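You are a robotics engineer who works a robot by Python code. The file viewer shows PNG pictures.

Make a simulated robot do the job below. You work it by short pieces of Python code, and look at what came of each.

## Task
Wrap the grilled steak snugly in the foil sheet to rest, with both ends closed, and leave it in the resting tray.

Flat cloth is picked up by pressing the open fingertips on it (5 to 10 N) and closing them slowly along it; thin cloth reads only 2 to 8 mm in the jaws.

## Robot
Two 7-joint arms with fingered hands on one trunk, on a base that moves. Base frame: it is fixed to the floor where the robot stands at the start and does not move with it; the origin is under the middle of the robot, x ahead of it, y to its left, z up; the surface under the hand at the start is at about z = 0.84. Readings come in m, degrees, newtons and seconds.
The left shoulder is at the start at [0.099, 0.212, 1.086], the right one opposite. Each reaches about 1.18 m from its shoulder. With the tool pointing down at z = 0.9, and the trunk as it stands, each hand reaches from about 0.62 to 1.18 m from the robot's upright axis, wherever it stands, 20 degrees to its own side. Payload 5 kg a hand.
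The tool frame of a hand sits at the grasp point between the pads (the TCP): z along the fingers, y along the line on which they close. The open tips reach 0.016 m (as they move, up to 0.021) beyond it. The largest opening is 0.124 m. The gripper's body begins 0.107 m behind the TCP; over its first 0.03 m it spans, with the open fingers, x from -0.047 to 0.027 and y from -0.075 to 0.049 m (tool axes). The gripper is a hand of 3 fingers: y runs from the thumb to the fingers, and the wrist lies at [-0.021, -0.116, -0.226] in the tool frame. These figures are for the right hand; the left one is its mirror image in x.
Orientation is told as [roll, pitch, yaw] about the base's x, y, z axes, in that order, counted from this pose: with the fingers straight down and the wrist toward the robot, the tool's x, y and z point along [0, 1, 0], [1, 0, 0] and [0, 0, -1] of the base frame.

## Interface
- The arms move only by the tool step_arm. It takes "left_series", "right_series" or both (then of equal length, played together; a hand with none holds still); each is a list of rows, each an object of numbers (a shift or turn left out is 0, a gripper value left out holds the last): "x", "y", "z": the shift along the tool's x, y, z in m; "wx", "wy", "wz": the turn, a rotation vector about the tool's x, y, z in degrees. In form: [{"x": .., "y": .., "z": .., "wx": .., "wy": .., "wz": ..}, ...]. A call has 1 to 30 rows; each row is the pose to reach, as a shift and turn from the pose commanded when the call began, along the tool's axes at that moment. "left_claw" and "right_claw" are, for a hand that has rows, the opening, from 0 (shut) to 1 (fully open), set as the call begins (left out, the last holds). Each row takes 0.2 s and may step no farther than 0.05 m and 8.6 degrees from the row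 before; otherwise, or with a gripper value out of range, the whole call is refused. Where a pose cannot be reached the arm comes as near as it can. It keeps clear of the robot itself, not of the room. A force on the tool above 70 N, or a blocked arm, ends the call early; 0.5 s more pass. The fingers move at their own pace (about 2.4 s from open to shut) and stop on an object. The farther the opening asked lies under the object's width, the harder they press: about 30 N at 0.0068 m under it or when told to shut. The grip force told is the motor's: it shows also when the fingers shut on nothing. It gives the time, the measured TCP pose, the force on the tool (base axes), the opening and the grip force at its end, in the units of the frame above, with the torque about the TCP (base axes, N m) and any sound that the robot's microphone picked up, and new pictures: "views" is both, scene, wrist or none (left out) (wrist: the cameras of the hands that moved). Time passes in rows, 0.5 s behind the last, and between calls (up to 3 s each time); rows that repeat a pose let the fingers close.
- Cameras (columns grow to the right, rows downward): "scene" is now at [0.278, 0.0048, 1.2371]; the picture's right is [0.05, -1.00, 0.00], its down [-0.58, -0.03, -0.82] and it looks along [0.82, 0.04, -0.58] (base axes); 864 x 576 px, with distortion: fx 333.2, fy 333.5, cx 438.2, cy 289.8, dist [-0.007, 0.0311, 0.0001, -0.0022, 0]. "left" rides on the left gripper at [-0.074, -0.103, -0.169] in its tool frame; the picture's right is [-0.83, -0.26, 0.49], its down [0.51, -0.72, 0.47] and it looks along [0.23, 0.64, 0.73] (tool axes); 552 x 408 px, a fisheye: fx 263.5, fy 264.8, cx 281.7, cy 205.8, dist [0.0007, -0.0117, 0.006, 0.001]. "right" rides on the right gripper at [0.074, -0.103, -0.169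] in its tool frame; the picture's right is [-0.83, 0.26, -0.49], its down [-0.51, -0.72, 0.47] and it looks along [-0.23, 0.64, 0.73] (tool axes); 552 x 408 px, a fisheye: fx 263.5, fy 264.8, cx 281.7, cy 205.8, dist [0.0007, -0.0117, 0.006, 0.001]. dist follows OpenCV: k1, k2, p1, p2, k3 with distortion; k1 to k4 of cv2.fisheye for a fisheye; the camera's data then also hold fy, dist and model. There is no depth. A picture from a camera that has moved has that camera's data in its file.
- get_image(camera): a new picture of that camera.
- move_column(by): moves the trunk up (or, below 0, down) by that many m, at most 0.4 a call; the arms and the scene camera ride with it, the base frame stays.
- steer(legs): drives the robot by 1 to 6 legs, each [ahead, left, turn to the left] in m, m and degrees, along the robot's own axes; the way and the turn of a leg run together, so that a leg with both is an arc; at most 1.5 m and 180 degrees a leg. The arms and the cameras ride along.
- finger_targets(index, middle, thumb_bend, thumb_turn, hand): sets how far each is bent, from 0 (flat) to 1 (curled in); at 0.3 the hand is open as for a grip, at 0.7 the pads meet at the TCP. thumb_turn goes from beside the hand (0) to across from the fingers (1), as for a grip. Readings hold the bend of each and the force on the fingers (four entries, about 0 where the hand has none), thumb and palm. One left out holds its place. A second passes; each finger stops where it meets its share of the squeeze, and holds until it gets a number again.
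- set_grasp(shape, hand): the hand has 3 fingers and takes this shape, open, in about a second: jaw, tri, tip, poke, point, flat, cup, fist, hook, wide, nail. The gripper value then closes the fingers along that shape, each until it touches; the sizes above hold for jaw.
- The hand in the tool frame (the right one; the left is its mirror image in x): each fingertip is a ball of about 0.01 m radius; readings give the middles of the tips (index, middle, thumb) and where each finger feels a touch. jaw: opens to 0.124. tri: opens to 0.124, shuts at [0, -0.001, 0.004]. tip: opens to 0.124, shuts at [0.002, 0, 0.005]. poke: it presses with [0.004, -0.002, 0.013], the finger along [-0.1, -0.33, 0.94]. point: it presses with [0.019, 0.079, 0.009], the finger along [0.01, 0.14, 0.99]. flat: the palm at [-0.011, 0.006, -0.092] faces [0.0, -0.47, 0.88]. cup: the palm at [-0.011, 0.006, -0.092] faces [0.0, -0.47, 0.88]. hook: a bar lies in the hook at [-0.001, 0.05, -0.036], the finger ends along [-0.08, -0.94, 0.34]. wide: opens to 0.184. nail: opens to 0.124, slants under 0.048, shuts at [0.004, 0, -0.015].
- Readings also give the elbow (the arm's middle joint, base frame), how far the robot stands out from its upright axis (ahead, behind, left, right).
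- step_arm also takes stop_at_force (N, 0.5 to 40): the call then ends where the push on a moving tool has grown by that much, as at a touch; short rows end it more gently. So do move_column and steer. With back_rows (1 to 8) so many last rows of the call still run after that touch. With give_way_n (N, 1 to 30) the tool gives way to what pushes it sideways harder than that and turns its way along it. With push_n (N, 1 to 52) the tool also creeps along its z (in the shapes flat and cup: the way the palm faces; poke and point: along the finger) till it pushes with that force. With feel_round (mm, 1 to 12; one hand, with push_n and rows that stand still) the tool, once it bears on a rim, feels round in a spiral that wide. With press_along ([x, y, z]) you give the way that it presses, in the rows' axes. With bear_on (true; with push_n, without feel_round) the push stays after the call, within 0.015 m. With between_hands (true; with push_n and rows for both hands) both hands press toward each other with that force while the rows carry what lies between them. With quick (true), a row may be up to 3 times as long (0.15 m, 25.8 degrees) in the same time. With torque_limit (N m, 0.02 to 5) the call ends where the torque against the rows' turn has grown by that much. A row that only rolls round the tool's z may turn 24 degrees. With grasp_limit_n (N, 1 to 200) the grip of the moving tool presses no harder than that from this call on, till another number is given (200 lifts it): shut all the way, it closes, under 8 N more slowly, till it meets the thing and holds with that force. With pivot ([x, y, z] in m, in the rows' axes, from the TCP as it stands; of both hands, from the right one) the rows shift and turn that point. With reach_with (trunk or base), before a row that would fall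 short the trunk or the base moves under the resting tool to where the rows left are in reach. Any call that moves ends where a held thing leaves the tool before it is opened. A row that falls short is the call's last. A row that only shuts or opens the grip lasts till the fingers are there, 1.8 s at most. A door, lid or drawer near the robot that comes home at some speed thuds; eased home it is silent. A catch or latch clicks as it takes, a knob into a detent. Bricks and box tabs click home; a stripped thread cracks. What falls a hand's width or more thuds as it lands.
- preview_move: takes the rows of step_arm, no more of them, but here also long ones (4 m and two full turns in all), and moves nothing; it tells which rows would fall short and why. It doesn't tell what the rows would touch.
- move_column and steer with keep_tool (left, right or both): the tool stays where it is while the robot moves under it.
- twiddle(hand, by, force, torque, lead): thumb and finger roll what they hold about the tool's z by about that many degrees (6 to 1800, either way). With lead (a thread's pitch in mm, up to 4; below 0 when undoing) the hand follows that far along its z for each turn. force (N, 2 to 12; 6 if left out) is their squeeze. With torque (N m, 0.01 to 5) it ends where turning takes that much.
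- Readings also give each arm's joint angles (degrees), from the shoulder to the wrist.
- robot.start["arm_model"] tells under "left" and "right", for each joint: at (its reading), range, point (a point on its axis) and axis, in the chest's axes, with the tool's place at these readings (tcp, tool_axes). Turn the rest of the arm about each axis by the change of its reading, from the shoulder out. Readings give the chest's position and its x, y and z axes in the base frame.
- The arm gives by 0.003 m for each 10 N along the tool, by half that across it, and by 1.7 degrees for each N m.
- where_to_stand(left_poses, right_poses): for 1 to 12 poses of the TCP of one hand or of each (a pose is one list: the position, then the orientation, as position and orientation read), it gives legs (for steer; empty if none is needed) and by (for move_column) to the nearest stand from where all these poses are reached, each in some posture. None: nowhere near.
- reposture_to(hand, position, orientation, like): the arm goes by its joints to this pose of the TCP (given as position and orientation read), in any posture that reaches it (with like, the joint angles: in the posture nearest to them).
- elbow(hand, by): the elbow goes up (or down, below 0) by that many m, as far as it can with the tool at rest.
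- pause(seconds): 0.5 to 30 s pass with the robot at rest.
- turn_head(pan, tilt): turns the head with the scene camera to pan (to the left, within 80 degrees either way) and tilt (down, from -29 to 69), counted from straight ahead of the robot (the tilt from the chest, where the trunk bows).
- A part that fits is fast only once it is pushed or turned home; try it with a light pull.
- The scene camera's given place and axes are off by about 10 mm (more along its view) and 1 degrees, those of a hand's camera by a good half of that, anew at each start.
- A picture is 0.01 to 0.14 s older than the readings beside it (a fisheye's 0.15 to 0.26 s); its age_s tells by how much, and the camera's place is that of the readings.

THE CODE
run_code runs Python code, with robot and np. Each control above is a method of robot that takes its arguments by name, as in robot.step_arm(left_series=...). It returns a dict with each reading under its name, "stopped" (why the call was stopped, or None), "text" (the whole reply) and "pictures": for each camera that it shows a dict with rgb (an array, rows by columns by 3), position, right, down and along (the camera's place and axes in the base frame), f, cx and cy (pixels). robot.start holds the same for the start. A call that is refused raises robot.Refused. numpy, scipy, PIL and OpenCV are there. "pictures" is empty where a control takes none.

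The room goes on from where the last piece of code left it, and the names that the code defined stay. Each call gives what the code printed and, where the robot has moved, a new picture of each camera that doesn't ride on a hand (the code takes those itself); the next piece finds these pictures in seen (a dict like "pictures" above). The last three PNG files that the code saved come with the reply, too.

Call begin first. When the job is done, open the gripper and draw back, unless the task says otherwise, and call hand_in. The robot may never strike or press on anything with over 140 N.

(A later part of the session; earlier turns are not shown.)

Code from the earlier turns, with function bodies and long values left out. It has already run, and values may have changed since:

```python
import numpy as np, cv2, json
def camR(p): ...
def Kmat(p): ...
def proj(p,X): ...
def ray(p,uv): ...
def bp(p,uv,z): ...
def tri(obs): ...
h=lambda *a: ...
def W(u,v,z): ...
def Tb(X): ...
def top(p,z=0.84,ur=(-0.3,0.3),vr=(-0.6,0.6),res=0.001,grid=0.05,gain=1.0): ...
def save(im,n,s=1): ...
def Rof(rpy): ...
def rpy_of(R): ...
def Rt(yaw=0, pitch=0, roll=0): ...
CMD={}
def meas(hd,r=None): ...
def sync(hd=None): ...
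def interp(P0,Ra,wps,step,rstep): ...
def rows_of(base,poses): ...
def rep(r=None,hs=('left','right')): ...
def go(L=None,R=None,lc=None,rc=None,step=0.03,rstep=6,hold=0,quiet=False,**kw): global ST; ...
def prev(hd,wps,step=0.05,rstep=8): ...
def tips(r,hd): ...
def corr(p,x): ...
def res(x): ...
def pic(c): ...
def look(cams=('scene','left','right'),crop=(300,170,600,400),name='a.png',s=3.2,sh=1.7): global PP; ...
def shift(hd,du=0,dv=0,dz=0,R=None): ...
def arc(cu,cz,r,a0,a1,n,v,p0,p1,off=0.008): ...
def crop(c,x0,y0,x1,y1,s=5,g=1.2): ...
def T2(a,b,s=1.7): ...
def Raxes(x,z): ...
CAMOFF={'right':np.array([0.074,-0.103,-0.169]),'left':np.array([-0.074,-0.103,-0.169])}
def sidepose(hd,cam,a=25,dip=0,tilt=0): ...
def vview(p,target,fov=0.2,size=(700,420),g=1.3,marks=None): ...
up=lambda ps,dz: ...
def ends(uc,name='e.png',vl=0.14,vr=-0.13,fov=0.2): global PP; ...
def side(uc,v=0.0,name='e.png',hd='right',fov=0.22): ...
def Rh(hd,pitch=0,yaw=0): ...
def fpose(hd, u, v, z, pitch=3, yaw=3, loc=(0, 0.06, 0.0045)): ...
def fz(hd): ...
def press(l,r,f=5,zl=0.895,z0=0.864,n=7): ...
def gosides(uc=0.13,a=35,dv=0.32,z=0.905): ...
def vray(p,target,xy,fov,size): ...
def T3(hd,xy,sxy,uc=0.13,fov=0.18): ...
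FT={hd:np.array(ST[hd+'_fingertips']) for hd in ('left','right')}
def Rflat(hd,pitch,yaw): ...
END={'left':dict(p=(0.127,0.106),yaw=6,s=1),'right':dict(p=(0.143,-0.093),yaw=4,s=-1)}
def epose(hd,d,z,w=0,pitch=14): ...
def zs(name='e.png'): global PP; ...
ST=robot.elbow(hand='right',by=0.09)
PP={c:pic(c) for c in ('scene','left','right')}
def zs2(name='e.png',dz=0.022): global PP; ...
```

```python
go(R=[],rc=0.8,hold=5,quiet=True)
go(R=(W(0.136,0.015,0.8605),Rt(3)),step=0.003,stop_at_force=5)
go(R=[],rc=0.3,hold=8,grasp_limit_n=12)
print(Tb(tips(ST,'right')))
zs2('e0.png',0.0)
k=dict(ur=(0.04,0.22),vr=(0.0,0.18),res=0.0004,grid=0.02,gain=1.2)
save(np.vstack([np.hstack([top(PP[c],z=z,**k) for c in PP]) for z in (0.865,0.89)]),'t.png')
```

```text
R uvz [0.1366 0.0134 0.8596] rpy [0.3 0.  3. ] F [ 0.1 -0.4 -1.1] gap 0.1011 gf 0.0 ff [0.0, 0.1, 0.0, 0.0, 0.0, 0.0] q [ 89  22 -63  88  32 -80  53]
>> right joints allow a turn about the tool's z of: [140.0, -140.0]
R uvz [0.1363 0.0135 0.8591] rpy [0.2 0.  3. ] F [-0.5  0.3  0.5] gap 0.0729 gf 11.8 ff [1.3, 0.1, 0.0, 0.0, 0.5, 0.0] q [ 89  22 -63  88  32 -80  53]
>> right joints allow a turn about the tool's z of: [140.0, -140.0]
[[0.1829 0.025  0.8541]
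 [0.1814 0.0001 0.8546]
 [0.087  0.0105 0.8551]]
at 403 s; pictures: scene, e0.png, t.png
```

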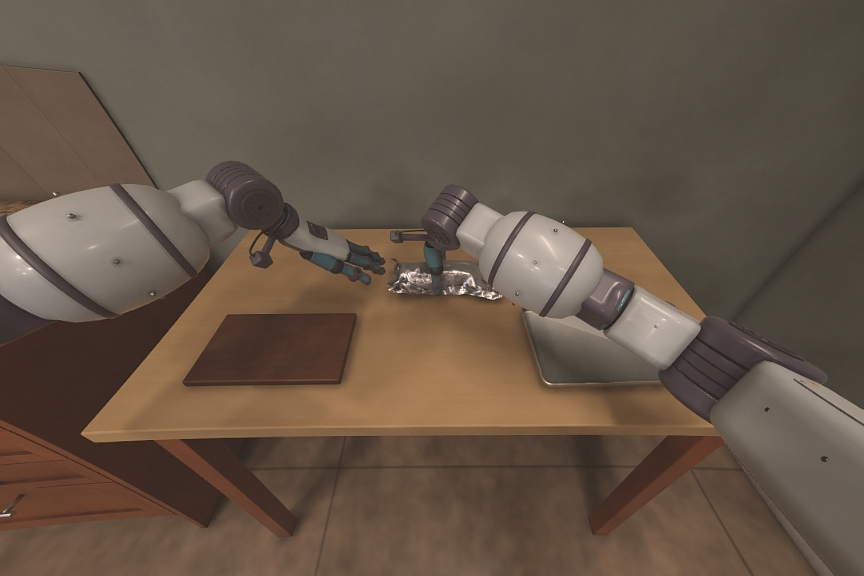

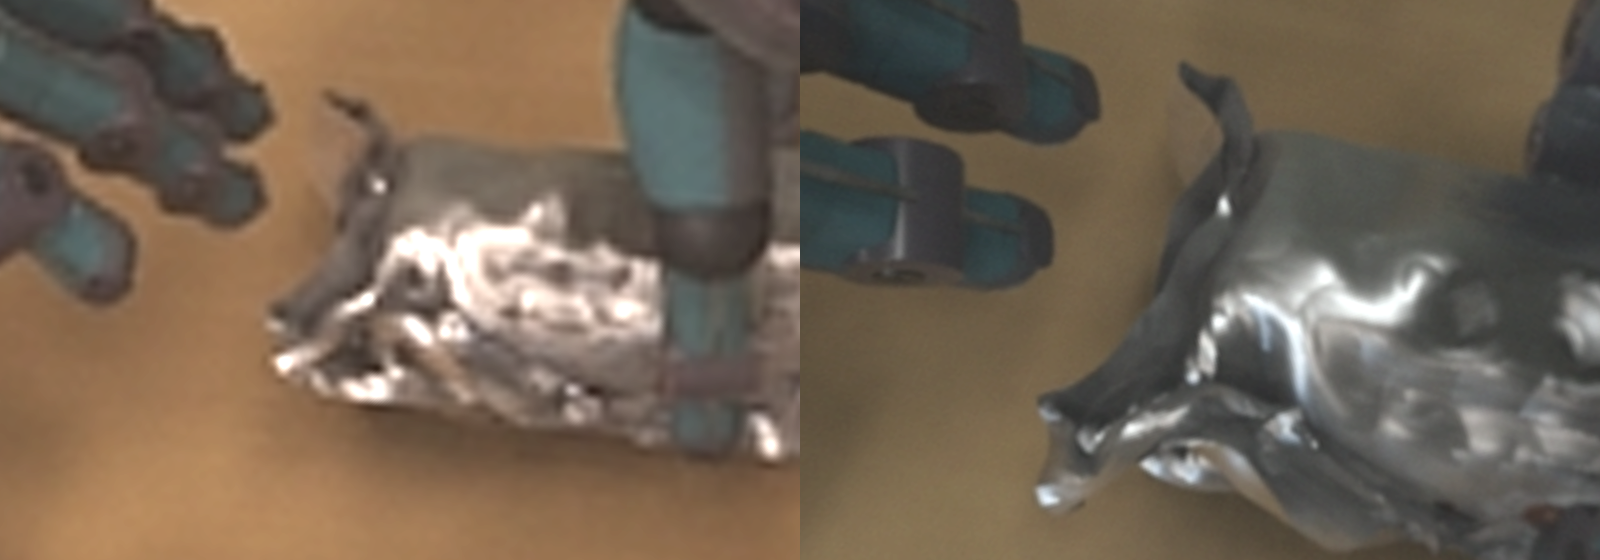

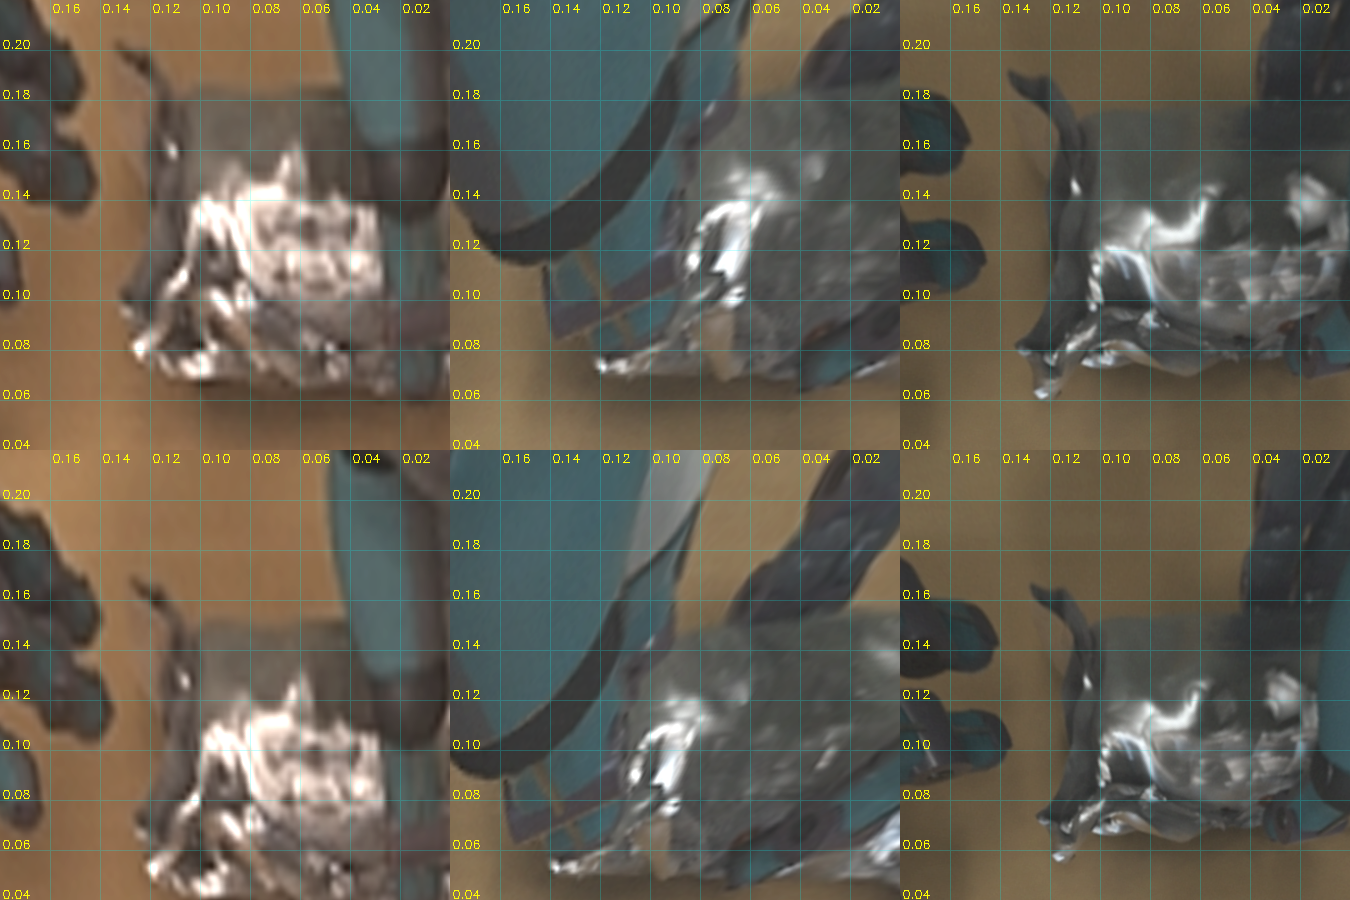

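```python
END['left']=dict(p=(0.122,0.106),yaw=3,s=1)
def overfold(hd,w,d0=0.04,zp=0.887,d1=-0.012,pitch=20,f=3.5,zmin=0.878):
    H=hd[0].upper();e=lambda d,z:epose(hd,d,z,w,pitch)
    go(**{H:[e(d0,0.905),e(d0,zp-0.004)]},step=0.008,rstep=3,quiet=True)
    go(**{H:[e(0.016,zp-0.002),e(0.004,zp+0.003),e(d1,zp+0.003)]},step=0.002,stop_at_force=4,quiet=True)
    a=fz(hd);s1=bool(ST['stopped'])
    go(**{H:shift(hd,dz=zmin-a[2])},step=0.0015,stop_at_force=f,quiet=True)
    print(w,a,s1,fz(hd),bool(ST['stopped']))
    go(**{H:shift(hd,dz=0.03)},step=0.008,quiet=True)
overfold('left',0.0)
zs2('e0.png',0.0)
overfold('left',0.03)
overfold('left',-0.035)
zs2('e1.png',0.0)
```

```text
0.0 [0.1235 0.0921 0.8926] False [0.123  0.0939 0.8854] True
0.03 [0.1535 0.0945 0.8887] False [0.1534 0.0959 0.8862] True
-0.035 [0.0881 0.0915 0.8889] False [0.0875 0.0918 0.8834] True
at 438 s; pictures: scene, e0.png, e1.png
```

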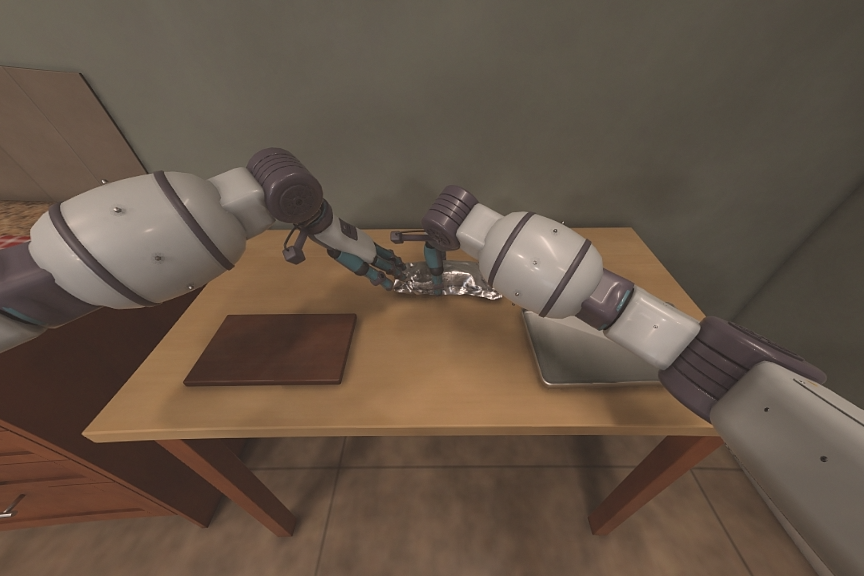

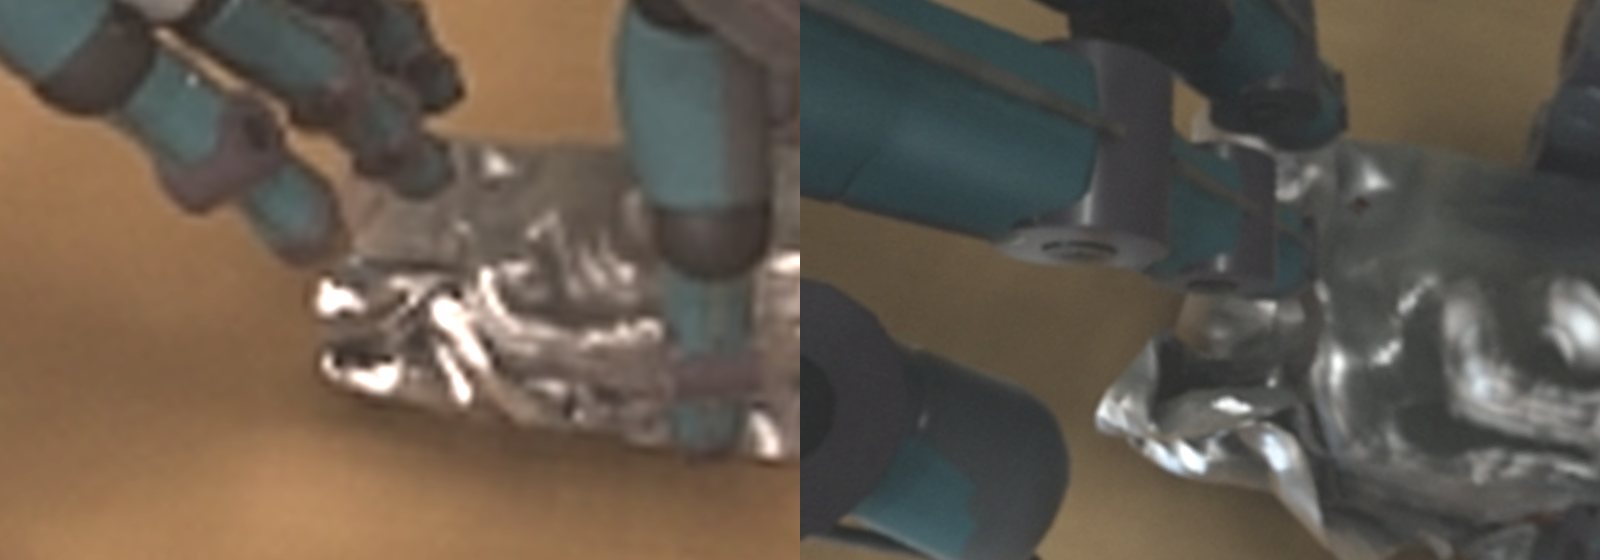

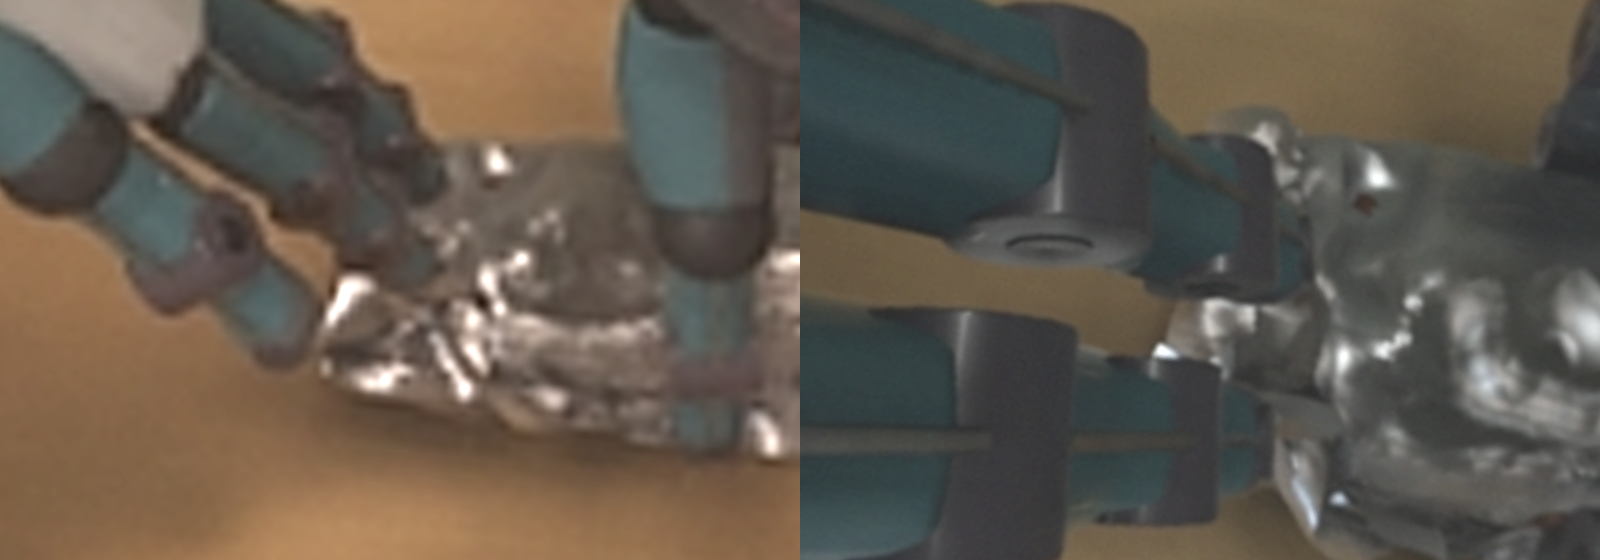

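```python
go(L=shift('left',0,0.08,0.07),quiet=True)
go(R=[],rc=0.82,hold=5,quiet=True)
go(R=[shift('right',dz=0.06),(W(0.10,-0.10,0.97),Rt(0,15))],step=0.015,quiet=True)
ST=robot.set_grasp(shape='jaw',hand='left')
go(L=(W(0.10,0.20,1.0),Rt(0,15)),lc=0.2,rc=0.2,R=[],quiet=True)
go(L=(W(0.115,0.135,0.955),Rt(0,15)),R=(W(0.115,-0.125,0.955),Rt(0,15)),hold=2)
def tv(name='t.png',uc=0.13,vc=0.0,fov=0.34):
    global PP
    PP={c:pic(c) for c in ('scene','left','right')}
    k=dict(ur=(uc-0.09,uc+0.08),vr=(vc-0.17,vc+0.17),res=0.00033,grid=0,gain=1.15)
    save(np.vstack([top(PP[c],z=0.868,**k) for c in PP]),name)
tv()
```

```text
L uvz [0.115  0.134  0.9552] rpy [ 0.4 15.1  0.1] F [-0.5  0.4  0.2] gap 0.0248 gf 0.0 ff [0.1, 0.0, 0.0, 0.0, 0.0, 0.0] q [101  34 -66  88  58 -89  47]
R uvz [ 0.1156 -0.1257  0.9532] rpy [ 0.1 15.   0.2] F [-0.1  0.  -0.3] gap 0.0247 gf 0.1 ff [0.1, 0.0, 0.0, 0.0, 0.0, 0.0] q [ 94  31 -54  88  51 -94  43]
>> left joints allow a turn about the tool's z of: [130.0, -120.0]
>> right joints allow a turn about the tool's z of: [120.0, -120.0]
at 451 s; pictures: scene, t.png
```

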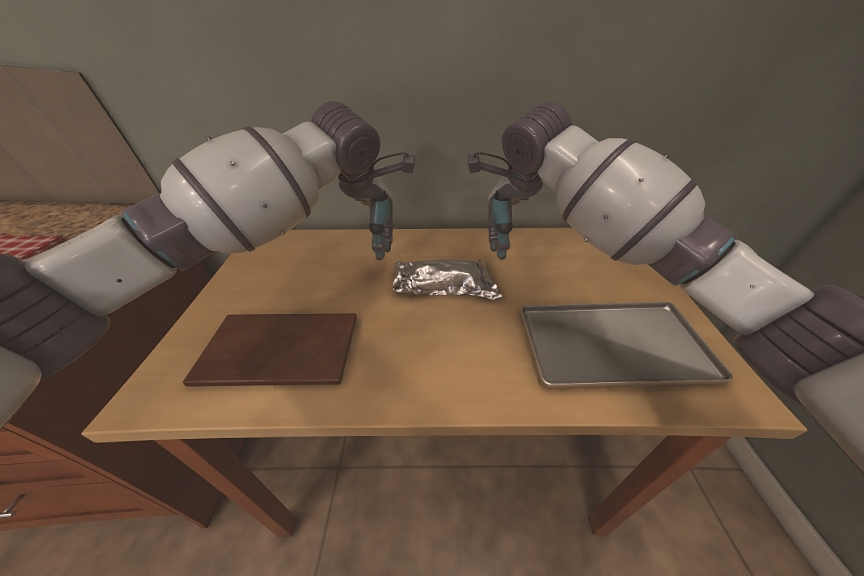

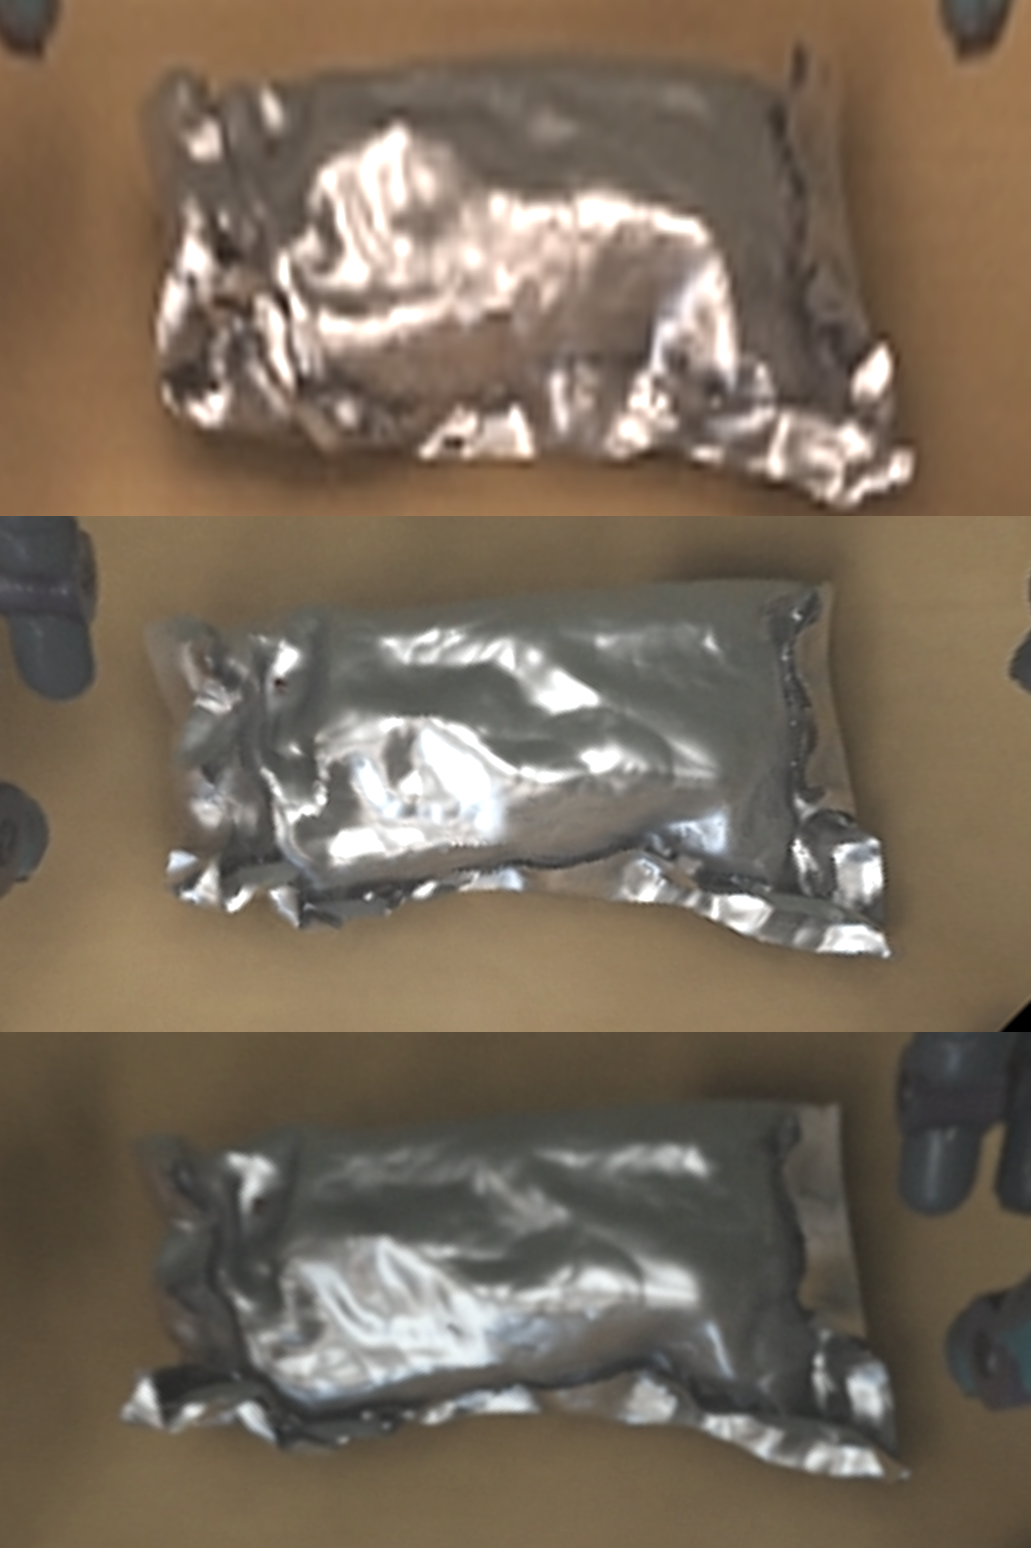

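```python
gosides(z=0.915,dv=0.29)
PP={c:pic(c) for c in ('scene','left','right')}
# outline of the steak's top (z=0.872) for comparison
prof=[(0.10,0.030),(0.08,0.041),(0.05,0.042),(0.0,0.036),(-0.04,0.028),(-0.07,0.02),(-0.09,0.012)]
mk=[W(0.135-0.06*(v-0.02)+s*w,v,0.872) for v,w in prof for s in (-1,1)]
save(np.hstack([vview(PP['left'],W(0.13,0.10,0.86),0.18,(850,480),marks=mk),vview(PP['right'],W(0.13,-0.10,0.86),0.18,(850,480),marks=mk)]),'e.png')
```

```text
L uvz [0.2179 0.119  0.964 ] rpy [  77.5   -7.5 -123.1] F [ 0.3  0.  -0.4] gap 0.0248 gf 0.2 ff [0.0, 0.1, 0.0, 0.1, 0.0, 0.1] q [  79   35  -44   71  131  -52 -153]
R uvz [ 0.2302 -0.111   0.9635] rpy [-77.8  -8.2 123.3] F [ 0.  -0.2 -0.1] gap 0.0247 gf 0.0 ff [0.1, 0.1, 0.0, 0.0, 0.0, 0.0] q [  78   32  -38   68  127  -55 -152]
>> left joints allow a turn about the tool's z of: [250.0, -170.0]
>> right joints allow a turn about the tool's z of: [170.0, -260.0]
[0.4311, 0.4249, 0.9881] [0.7003, -0.4434, 0.9703]
at 459 s; pictures: scene, e.png
```

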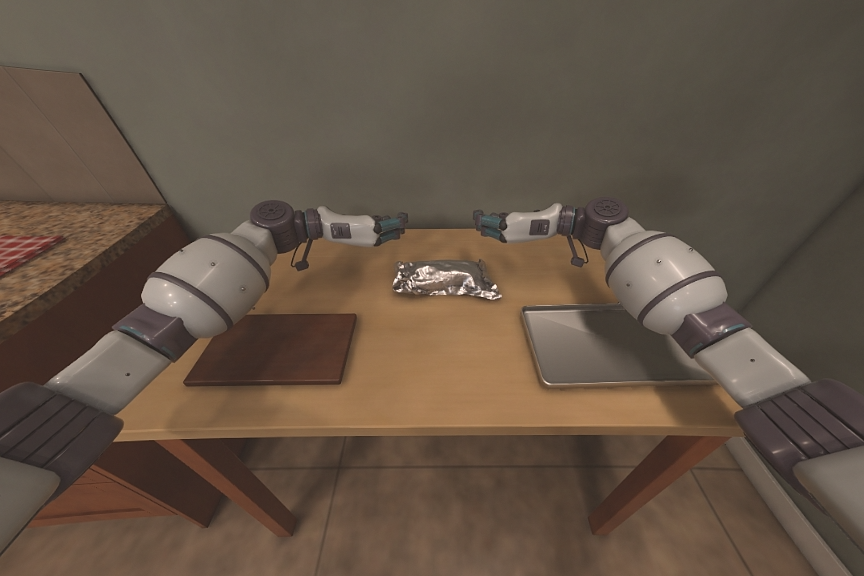

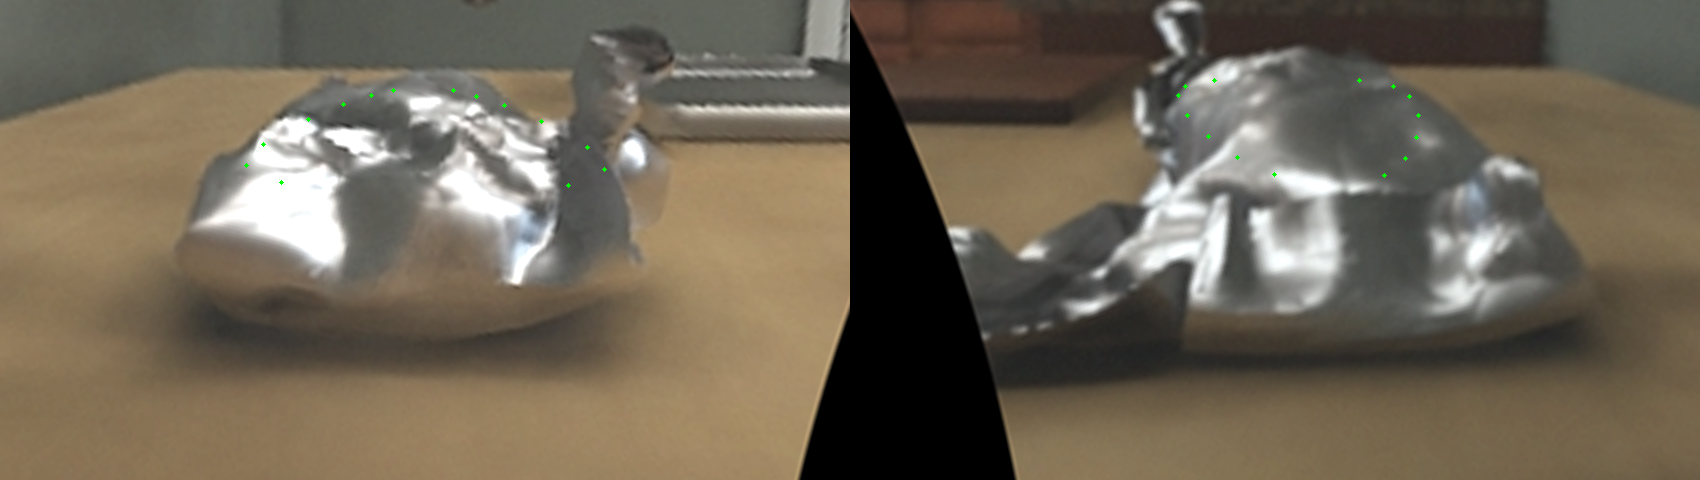

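```python
go(L=up(CMD['left'],0.1),R=up(CMD['right'],0.1),quiet=True)
END['left']=dict(p=(0.097,0.100),yaw=50,s=1)
END['right']=dict(p=(0.125,-0.085),yaw=-40,s=-1)
go(L=(W(0.06,0.30,1.03),Rh('left',18,40)),R=(W(0.06,-0.30,1.03),Rh('right',18,-40)),quiet=True)
ST=robot.set_grasp(shape='flat',hand='left');ST=robot.set_grasp(shape='flat',hand='right')
for hd,d,z in (('left',0.06,0.886),('left',-0.01,0.886),('right',0.10,0.85),('right',-0.01,0.885)):
    ps=epose(hd,d,z,0,20);print(hd,'tips',Tb(ps[0]+FT[hd]@ps[1].T)[2],'cam',Tb(ps[0]+ps[1]@CAMOFF[hd]),'wrist',Tb(ps[0]+ps[1]@np.array([-0.021 if hd=='right' else 0.021,-0.116,-0.226])))
    prev(hd,ps)
```

```text
left tips [-0.0154  0.095   0.9124] cam [-0.1625  0.0814  1.0543] wrist [-0.1314  0.1458  1.14  ]
every row is in reach
left fingertips at the last pose, as now bent (base frame): [[0.873, 0.201, 0.885], [0.886, 0.232, 0.886], [0.829, 0.159, 0.913]]
left tips [0.0382 0.05   0.9124] cam [-0.1089  0.0364  1.0543] wrist [-0.0778  0.1008  1.14  ]
every row is in reach
left fingertips at the last pose, as now bent (base frame): [[0.937, 0.173, 0.884], [0.95, 0.205, 0.885], [0.893, 0.131, 0.912]]
right tips [-0.0096 -0.1365  0.8794] cam [-0.1541 -0.1567  1.026 ] wrist [-0.1069 -0.2153  1.1084]
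every row is in reach
right fingertips at the last pose, as now bent (base frame): [[0.957, -0.07, 0.845], [0.99, -0.078, 0.846], [0.893, -0.065, 0.877]]
right tips [ 0.0611 -0.0523  0.9144] cam [-0.0834 -0.0724  1.061 ] wrist [-0.0362 -0.131   1.1434]
every row is in reach
right fingertips at the last pose, as now bent (base frame): [[1.001, 0.031, 0.88], [1.034, 0.023, 0.88], [0.936, 0.036, 0.911]]
at 466 s; pictures: scene
```

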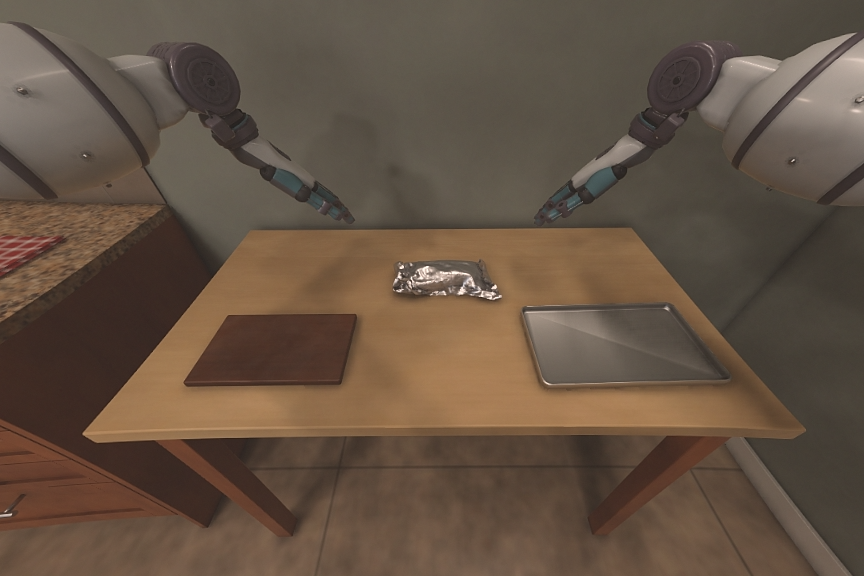

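```python
FT={hd:np.array(ST[hd+'_fingertips']) for hd in ('left','right')}
go(L=epose('left',0.06,0.95,-0.012,20),quiet=True)
overfold('left',-0.012,d0=0.06,zp=0.889,d1=-0.006,f=3)
go(L=[shift('left',dz=0.05),epose('left',0.14,0.99,0.1,20)],quiet=True)
zs('e0.png')
go(R=epose('right',0.105,0.93,0,18),quiet=True)
go(R=epose('right',0.105,0.862,0,18),step=0.008,hold=1,quiet=True)
go(R=epose('right',0.105,0.846,0,18),step=0.0015,stop_at_force=2.5,quiet=True);print(Tb(tips(ST,'right')))
go(R=[epose('right',0.10,0.8505,0,18),epose('right',0.062,0.8505,0,18),epose('right',0.05,0.862,0,18)],step=0.003,stop_at_force=4,hold=1)
zs('e1.png')
```

```text
-0.012 [0.0942 0.0866 0.8906] False [0.0939 0.0873 0.8804] False
[[ 0.0462 -0.1535  0.8507]
 [ 0.0751 -0.1714  0.847 ]
 [-0.01   -0.1428  0.8824]]
R uvz [-0.0038 -0.1981  0.8733] rpy [-12.5  16.7  34.4] F [ 0.5 -0.  -0.1] gap 0.1192 gf 0.0 ff [0.0, 0.0, 0.0, 0.0, 0.1, 0.1] q [104  51 -84 108  62 -73  20]
>> right joints allow a turn about the tool's z of: [150.0, -190.0]
at 496 s; pictures: scene, e0.png, e1.png
```

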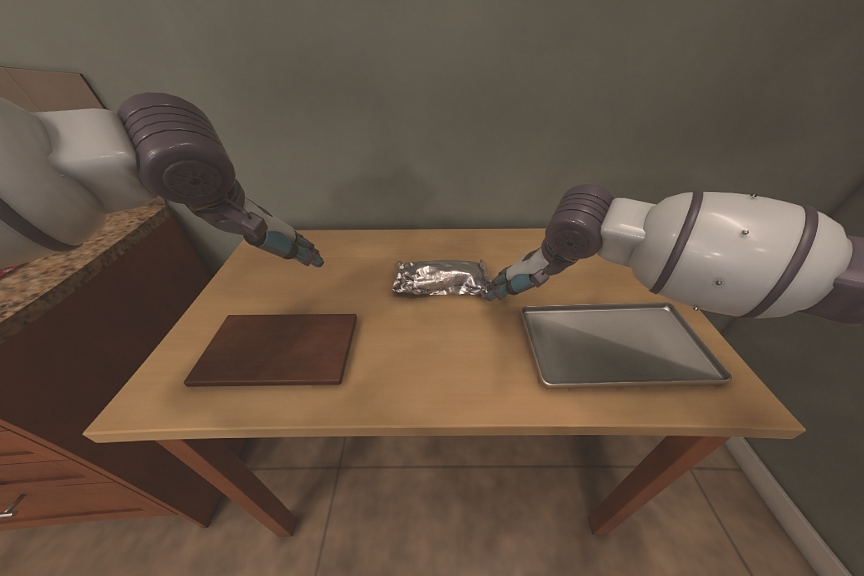

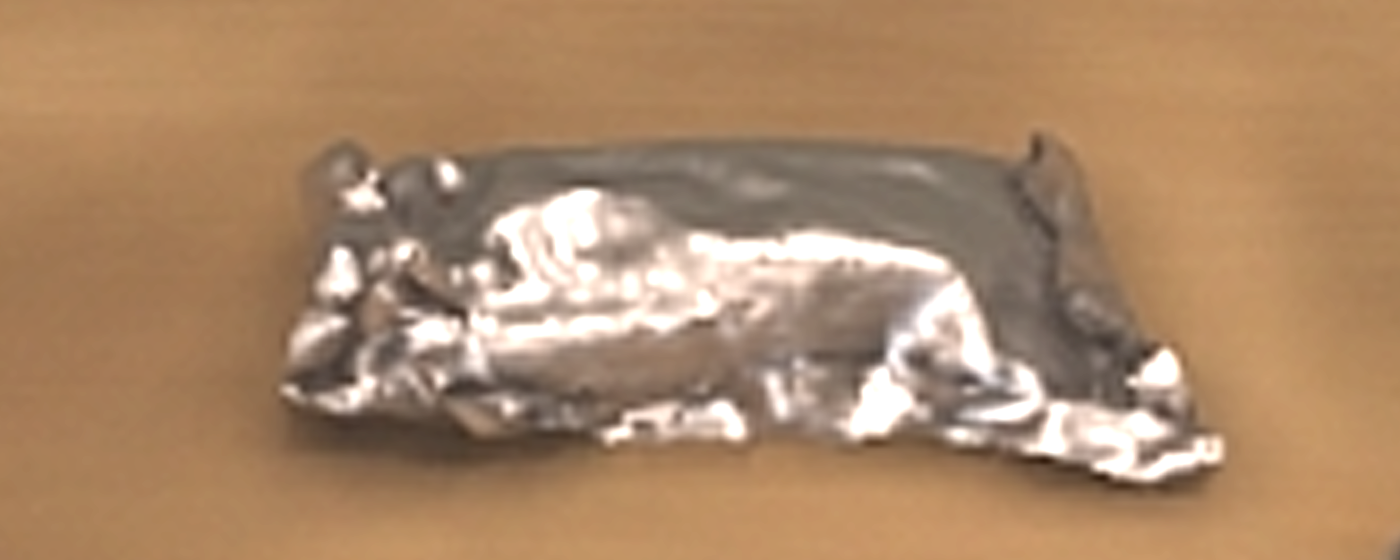

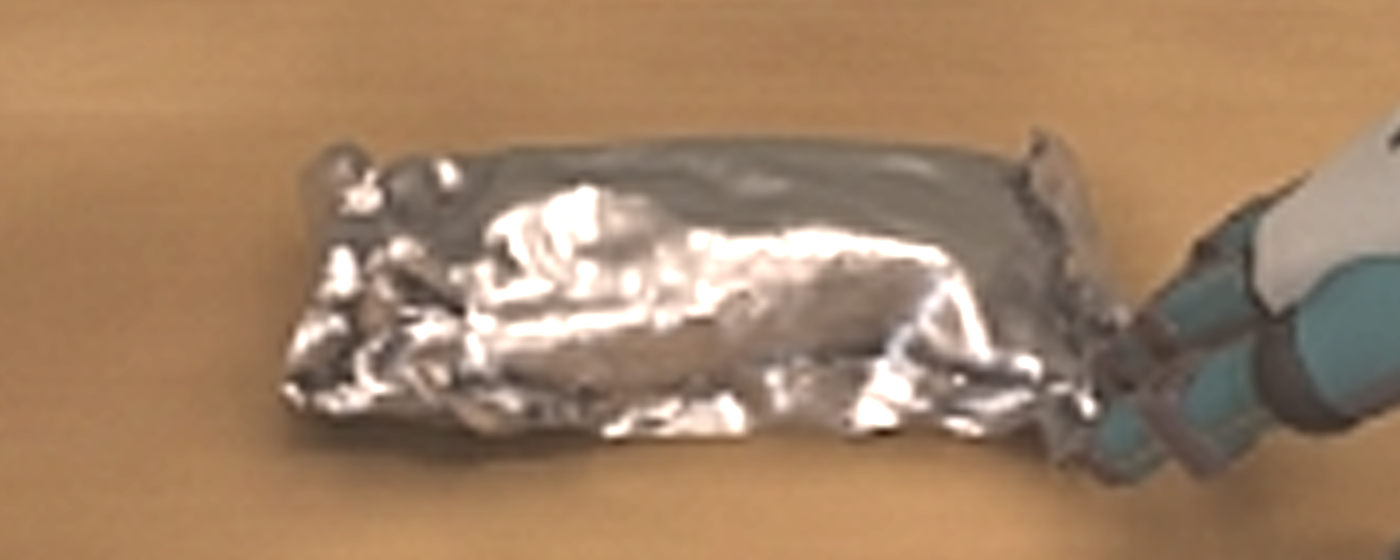

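```python
e=lambda d,z:epose('right',d,z,0,18)
go(R=[e(0.034,0.867),e(0.020,0.870)],step=0.002,stop_at_force=3,hold=1);print(fz('right'))
go(R=[e(0.012,0.882),e(0.0,0.888),e(-0.010,0.888)],step=0.002,stop_at_force=3,hold=1);print(fz('right'))
go(R=shift('right',dz=-0.012),step=0.0015,stop_at_force=3,quiet=True);print(fz('right'))
go(R=[shift('right',dz=0.05),epose('right',0.10,0.99,0.05,20)],step=0.015,quiet=True)
ST=robot.set_grasp(shape='jaw',hand='left');ST=robot.set_grasp(shape='jaw',hand='right')
go(L=(W(0.10,0.17,1.0),Rt(0,15)),R=(W(0.10,-0.16,1.0),Rt(0,15)),lc=0.2,rc=0.2,quiet=True)
go(L=(W(0.115,0.135,0.955),Rt(0,15)),R=(W(0.115,-0.125,0.955),Rt(0,15)),hold=2,quiet=True)
tv()
```

```text
R uvz [ 0.014  -0.1754  0.8811] rpy [-12.5  16.7  34.4] F [-0.7  0.1  0.8] gap 0.1192 gf 0.0 ff [0.0, 0.1, 0.0, 0.0, 0.0, 0.0] q [105  47 -84 106  62 -74  21]
>> right joints allow a turn about the tool's z of: [150.0, -180.0]
[ 0.1144 -0.099   0.8707]
R uvz [ 0.0332 -0.1521  0.8994] rpy [-12.5  16.7  34.4] F [-0.1 -0.2 -0.2] gap 0.1192 gf 0.0 ff [0.0, 0.0, 0.0, 0.1, 0.1, 0.0] q [106  44 -83 102  63 -76  20]
>> right joints allow a turn about the tool's z of: [160.0, -180.0]
[ 0.1336 -0.0757  0.889 ]
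[ 0.1339 -0.0757  0.8765]
at 517 s; pictures: scene, t.png
```

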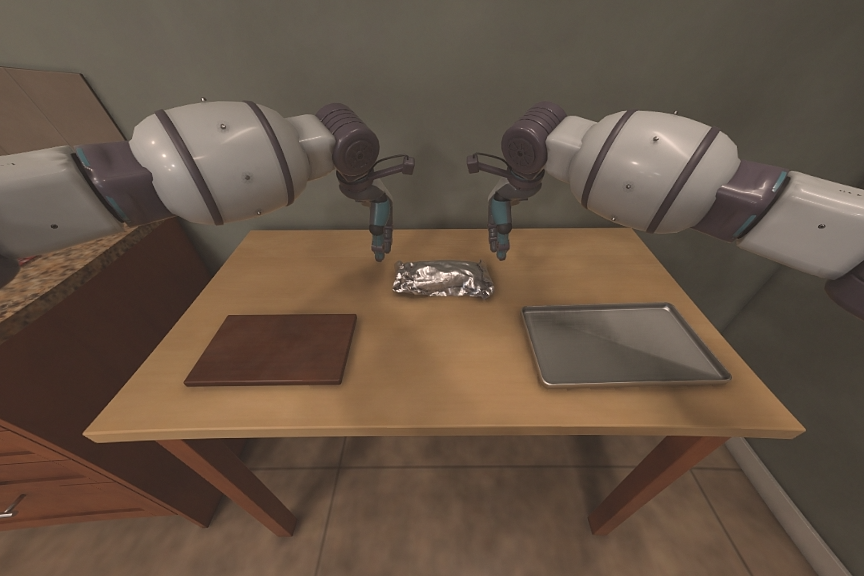

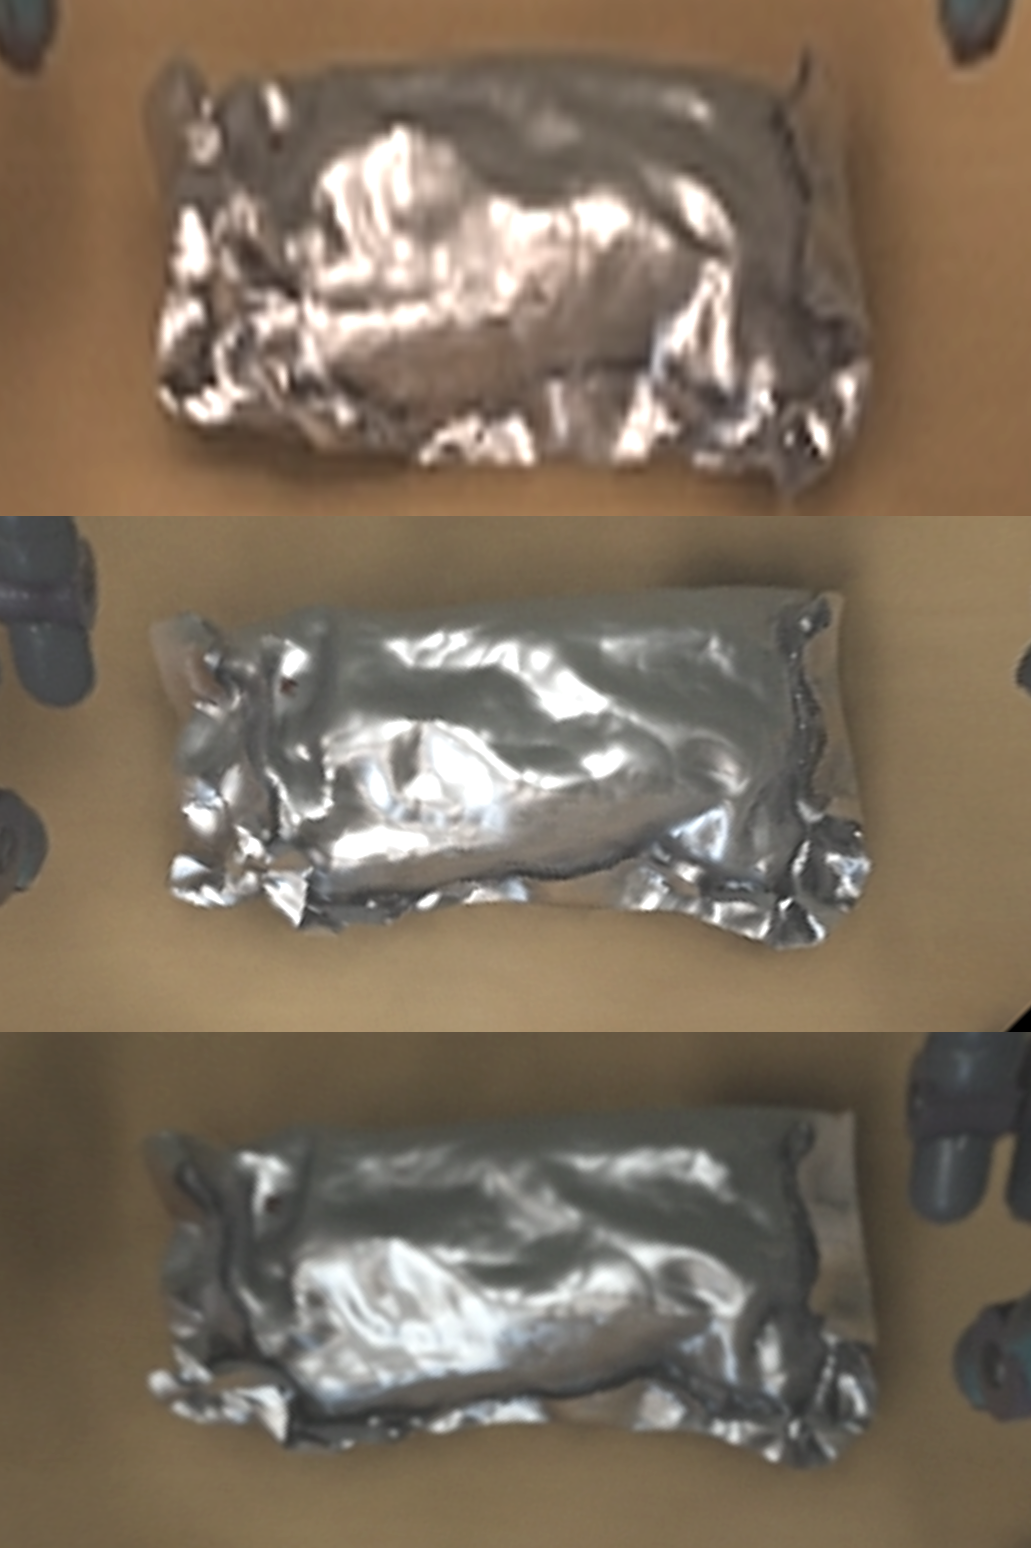

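```python
def squeeze(hd,v,u0,u1,op0,op1,f=6,yaw=3):
    H=hd[0].upper();c={hd[0]+'c':op0}
    go(**{H:[(np.r_[CMD[hd][0][:2],max(CMD[hd][0][2],0.915)],CMD[hd][1]),(W(u0,v,0.915),Rt(yaw))]},step=0.012,hold=4,quiet=True,grasp_limit_n=14,**c)
    go(**{H:(W(u0,v,0.8605),Rt(yaw))},step=0.004,stop_at_force=5,quiet=True)
    z=CMD[hd][0][2]
    go(**{H:(W(u1,v,z),Rt(yaw))},step=0.0015,hold=10,grasp_limit_n=f,quiet=True,**{hd[0]+'c':op1})
    print(v,'z',round(z,4),'gap',ST[hd+'_finger_gap'],'gf',ST[hd+'_finger_force'],np.round(Tb(tips(ST,hd))[:,0],3))
    go(**{H:[]},hold=3,quiet=True,grasp_limit_n=14,**{hd[0]+'c':min(1,ST[hd+'_finger_gap']/0.124+0.2)})
    go(**{H:shift(hd,dz=0.055)},step=0.012,quiet=True)
go(L=(W(0.115,0.17,0.97),Rt(0,15)),quiet=True)
squeeze('right',-0.062,0.135,0.140,1.0,0.46)
squeeze('right',-0.092,0.133,0.141,1.0,0.46)
go(L=(W(0.115,0.135,0.955),Rt(0,15)),R=(W(0.115,-0.125,0.955),Rt(0,15)),rc=0.2,hold=3,quiet=True)
tv()
```

```text
-0.062 z 0.8605 gap 0.0467 gf 0.6 [0.173 0.172 0.104]
-0.092 z 0.8605 gap 0.0454 gf 0.7 [0.172 0.171 0.105]
at 549 s; pictures: scene, t.png
```

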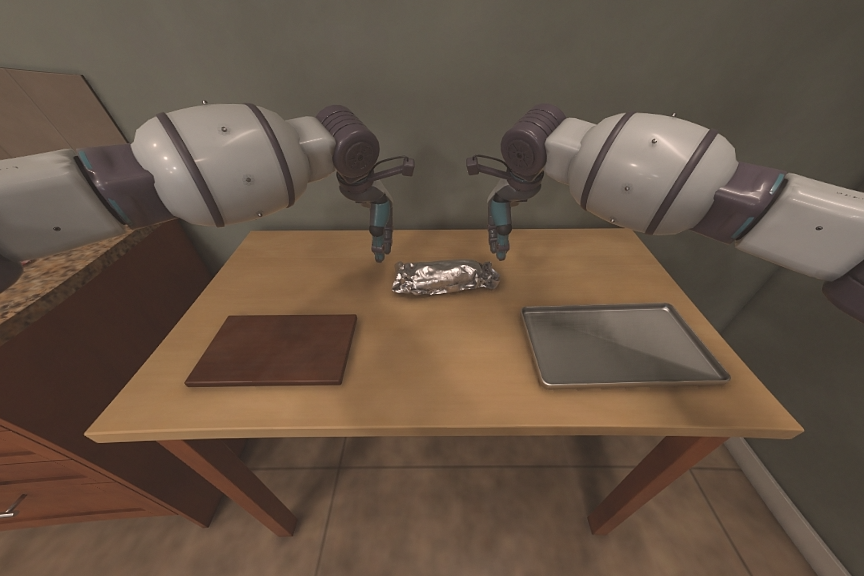

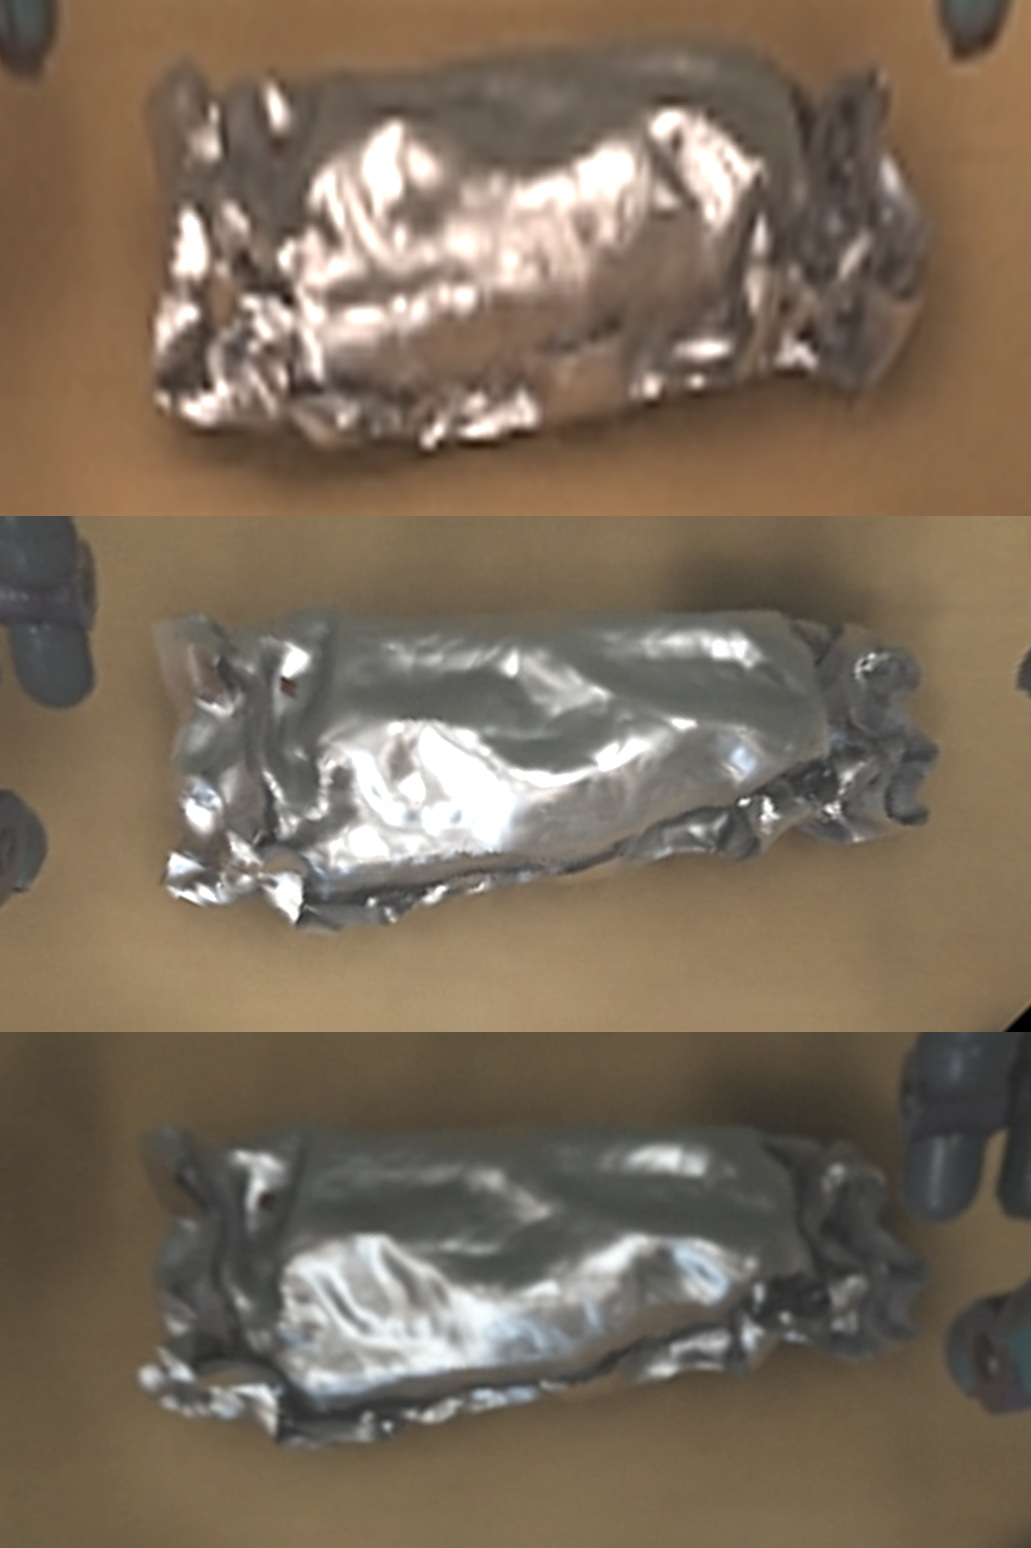

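```python
gosides(z=0.915,dv=0.29)
def sv(name='e.png',uc=0.13,vl=0.10,vr=-0.10,marks=None):
    global PP
    PP={c:pic(c) for c in ('scene','left','right')}
    save(np.hstack([vview(PP['left'],W(uc,vl,0.86),0.18,(850,480),marks=marks),vview(PP['right'],W(uc,vr,0.86),0.18,(850,480),marks=marks)]),name)
sv(marks=mk)
```

```text
L uvz [0.2167 0.1187 0.9639] rpy [  77.3   -7.5 -123.4] F [-0.2 -0.3 -0.1] gap 0.0228 gf 0.0 ff [0.0, 0.0, 0.0, 0.1, 0.0, 0.1] q [ 117   40 -117   70   28   46  -18]
R uvz [ 0.2283 -0.1096  0.9626] rpy [-77.5  -8.1 123.4] F [ 0.6 -0.5 -0.2] gap 0.0267 gf 0.1 ff [0.1, 0.1, 0.0, 0.1, 0.1, 0.1] q [ 120   38 -123   68   35   49  -20]
>> left joints allow a turn about the tool's z of: [80.0, -170.0]
>> right joints allow a turn about the tool's z of: [170.0, -80.0]
[0.4749, 0.4723, 1.2045] [0.765, -0.459, 1.2187]
at 558 s; pictures: scene, e.png
```

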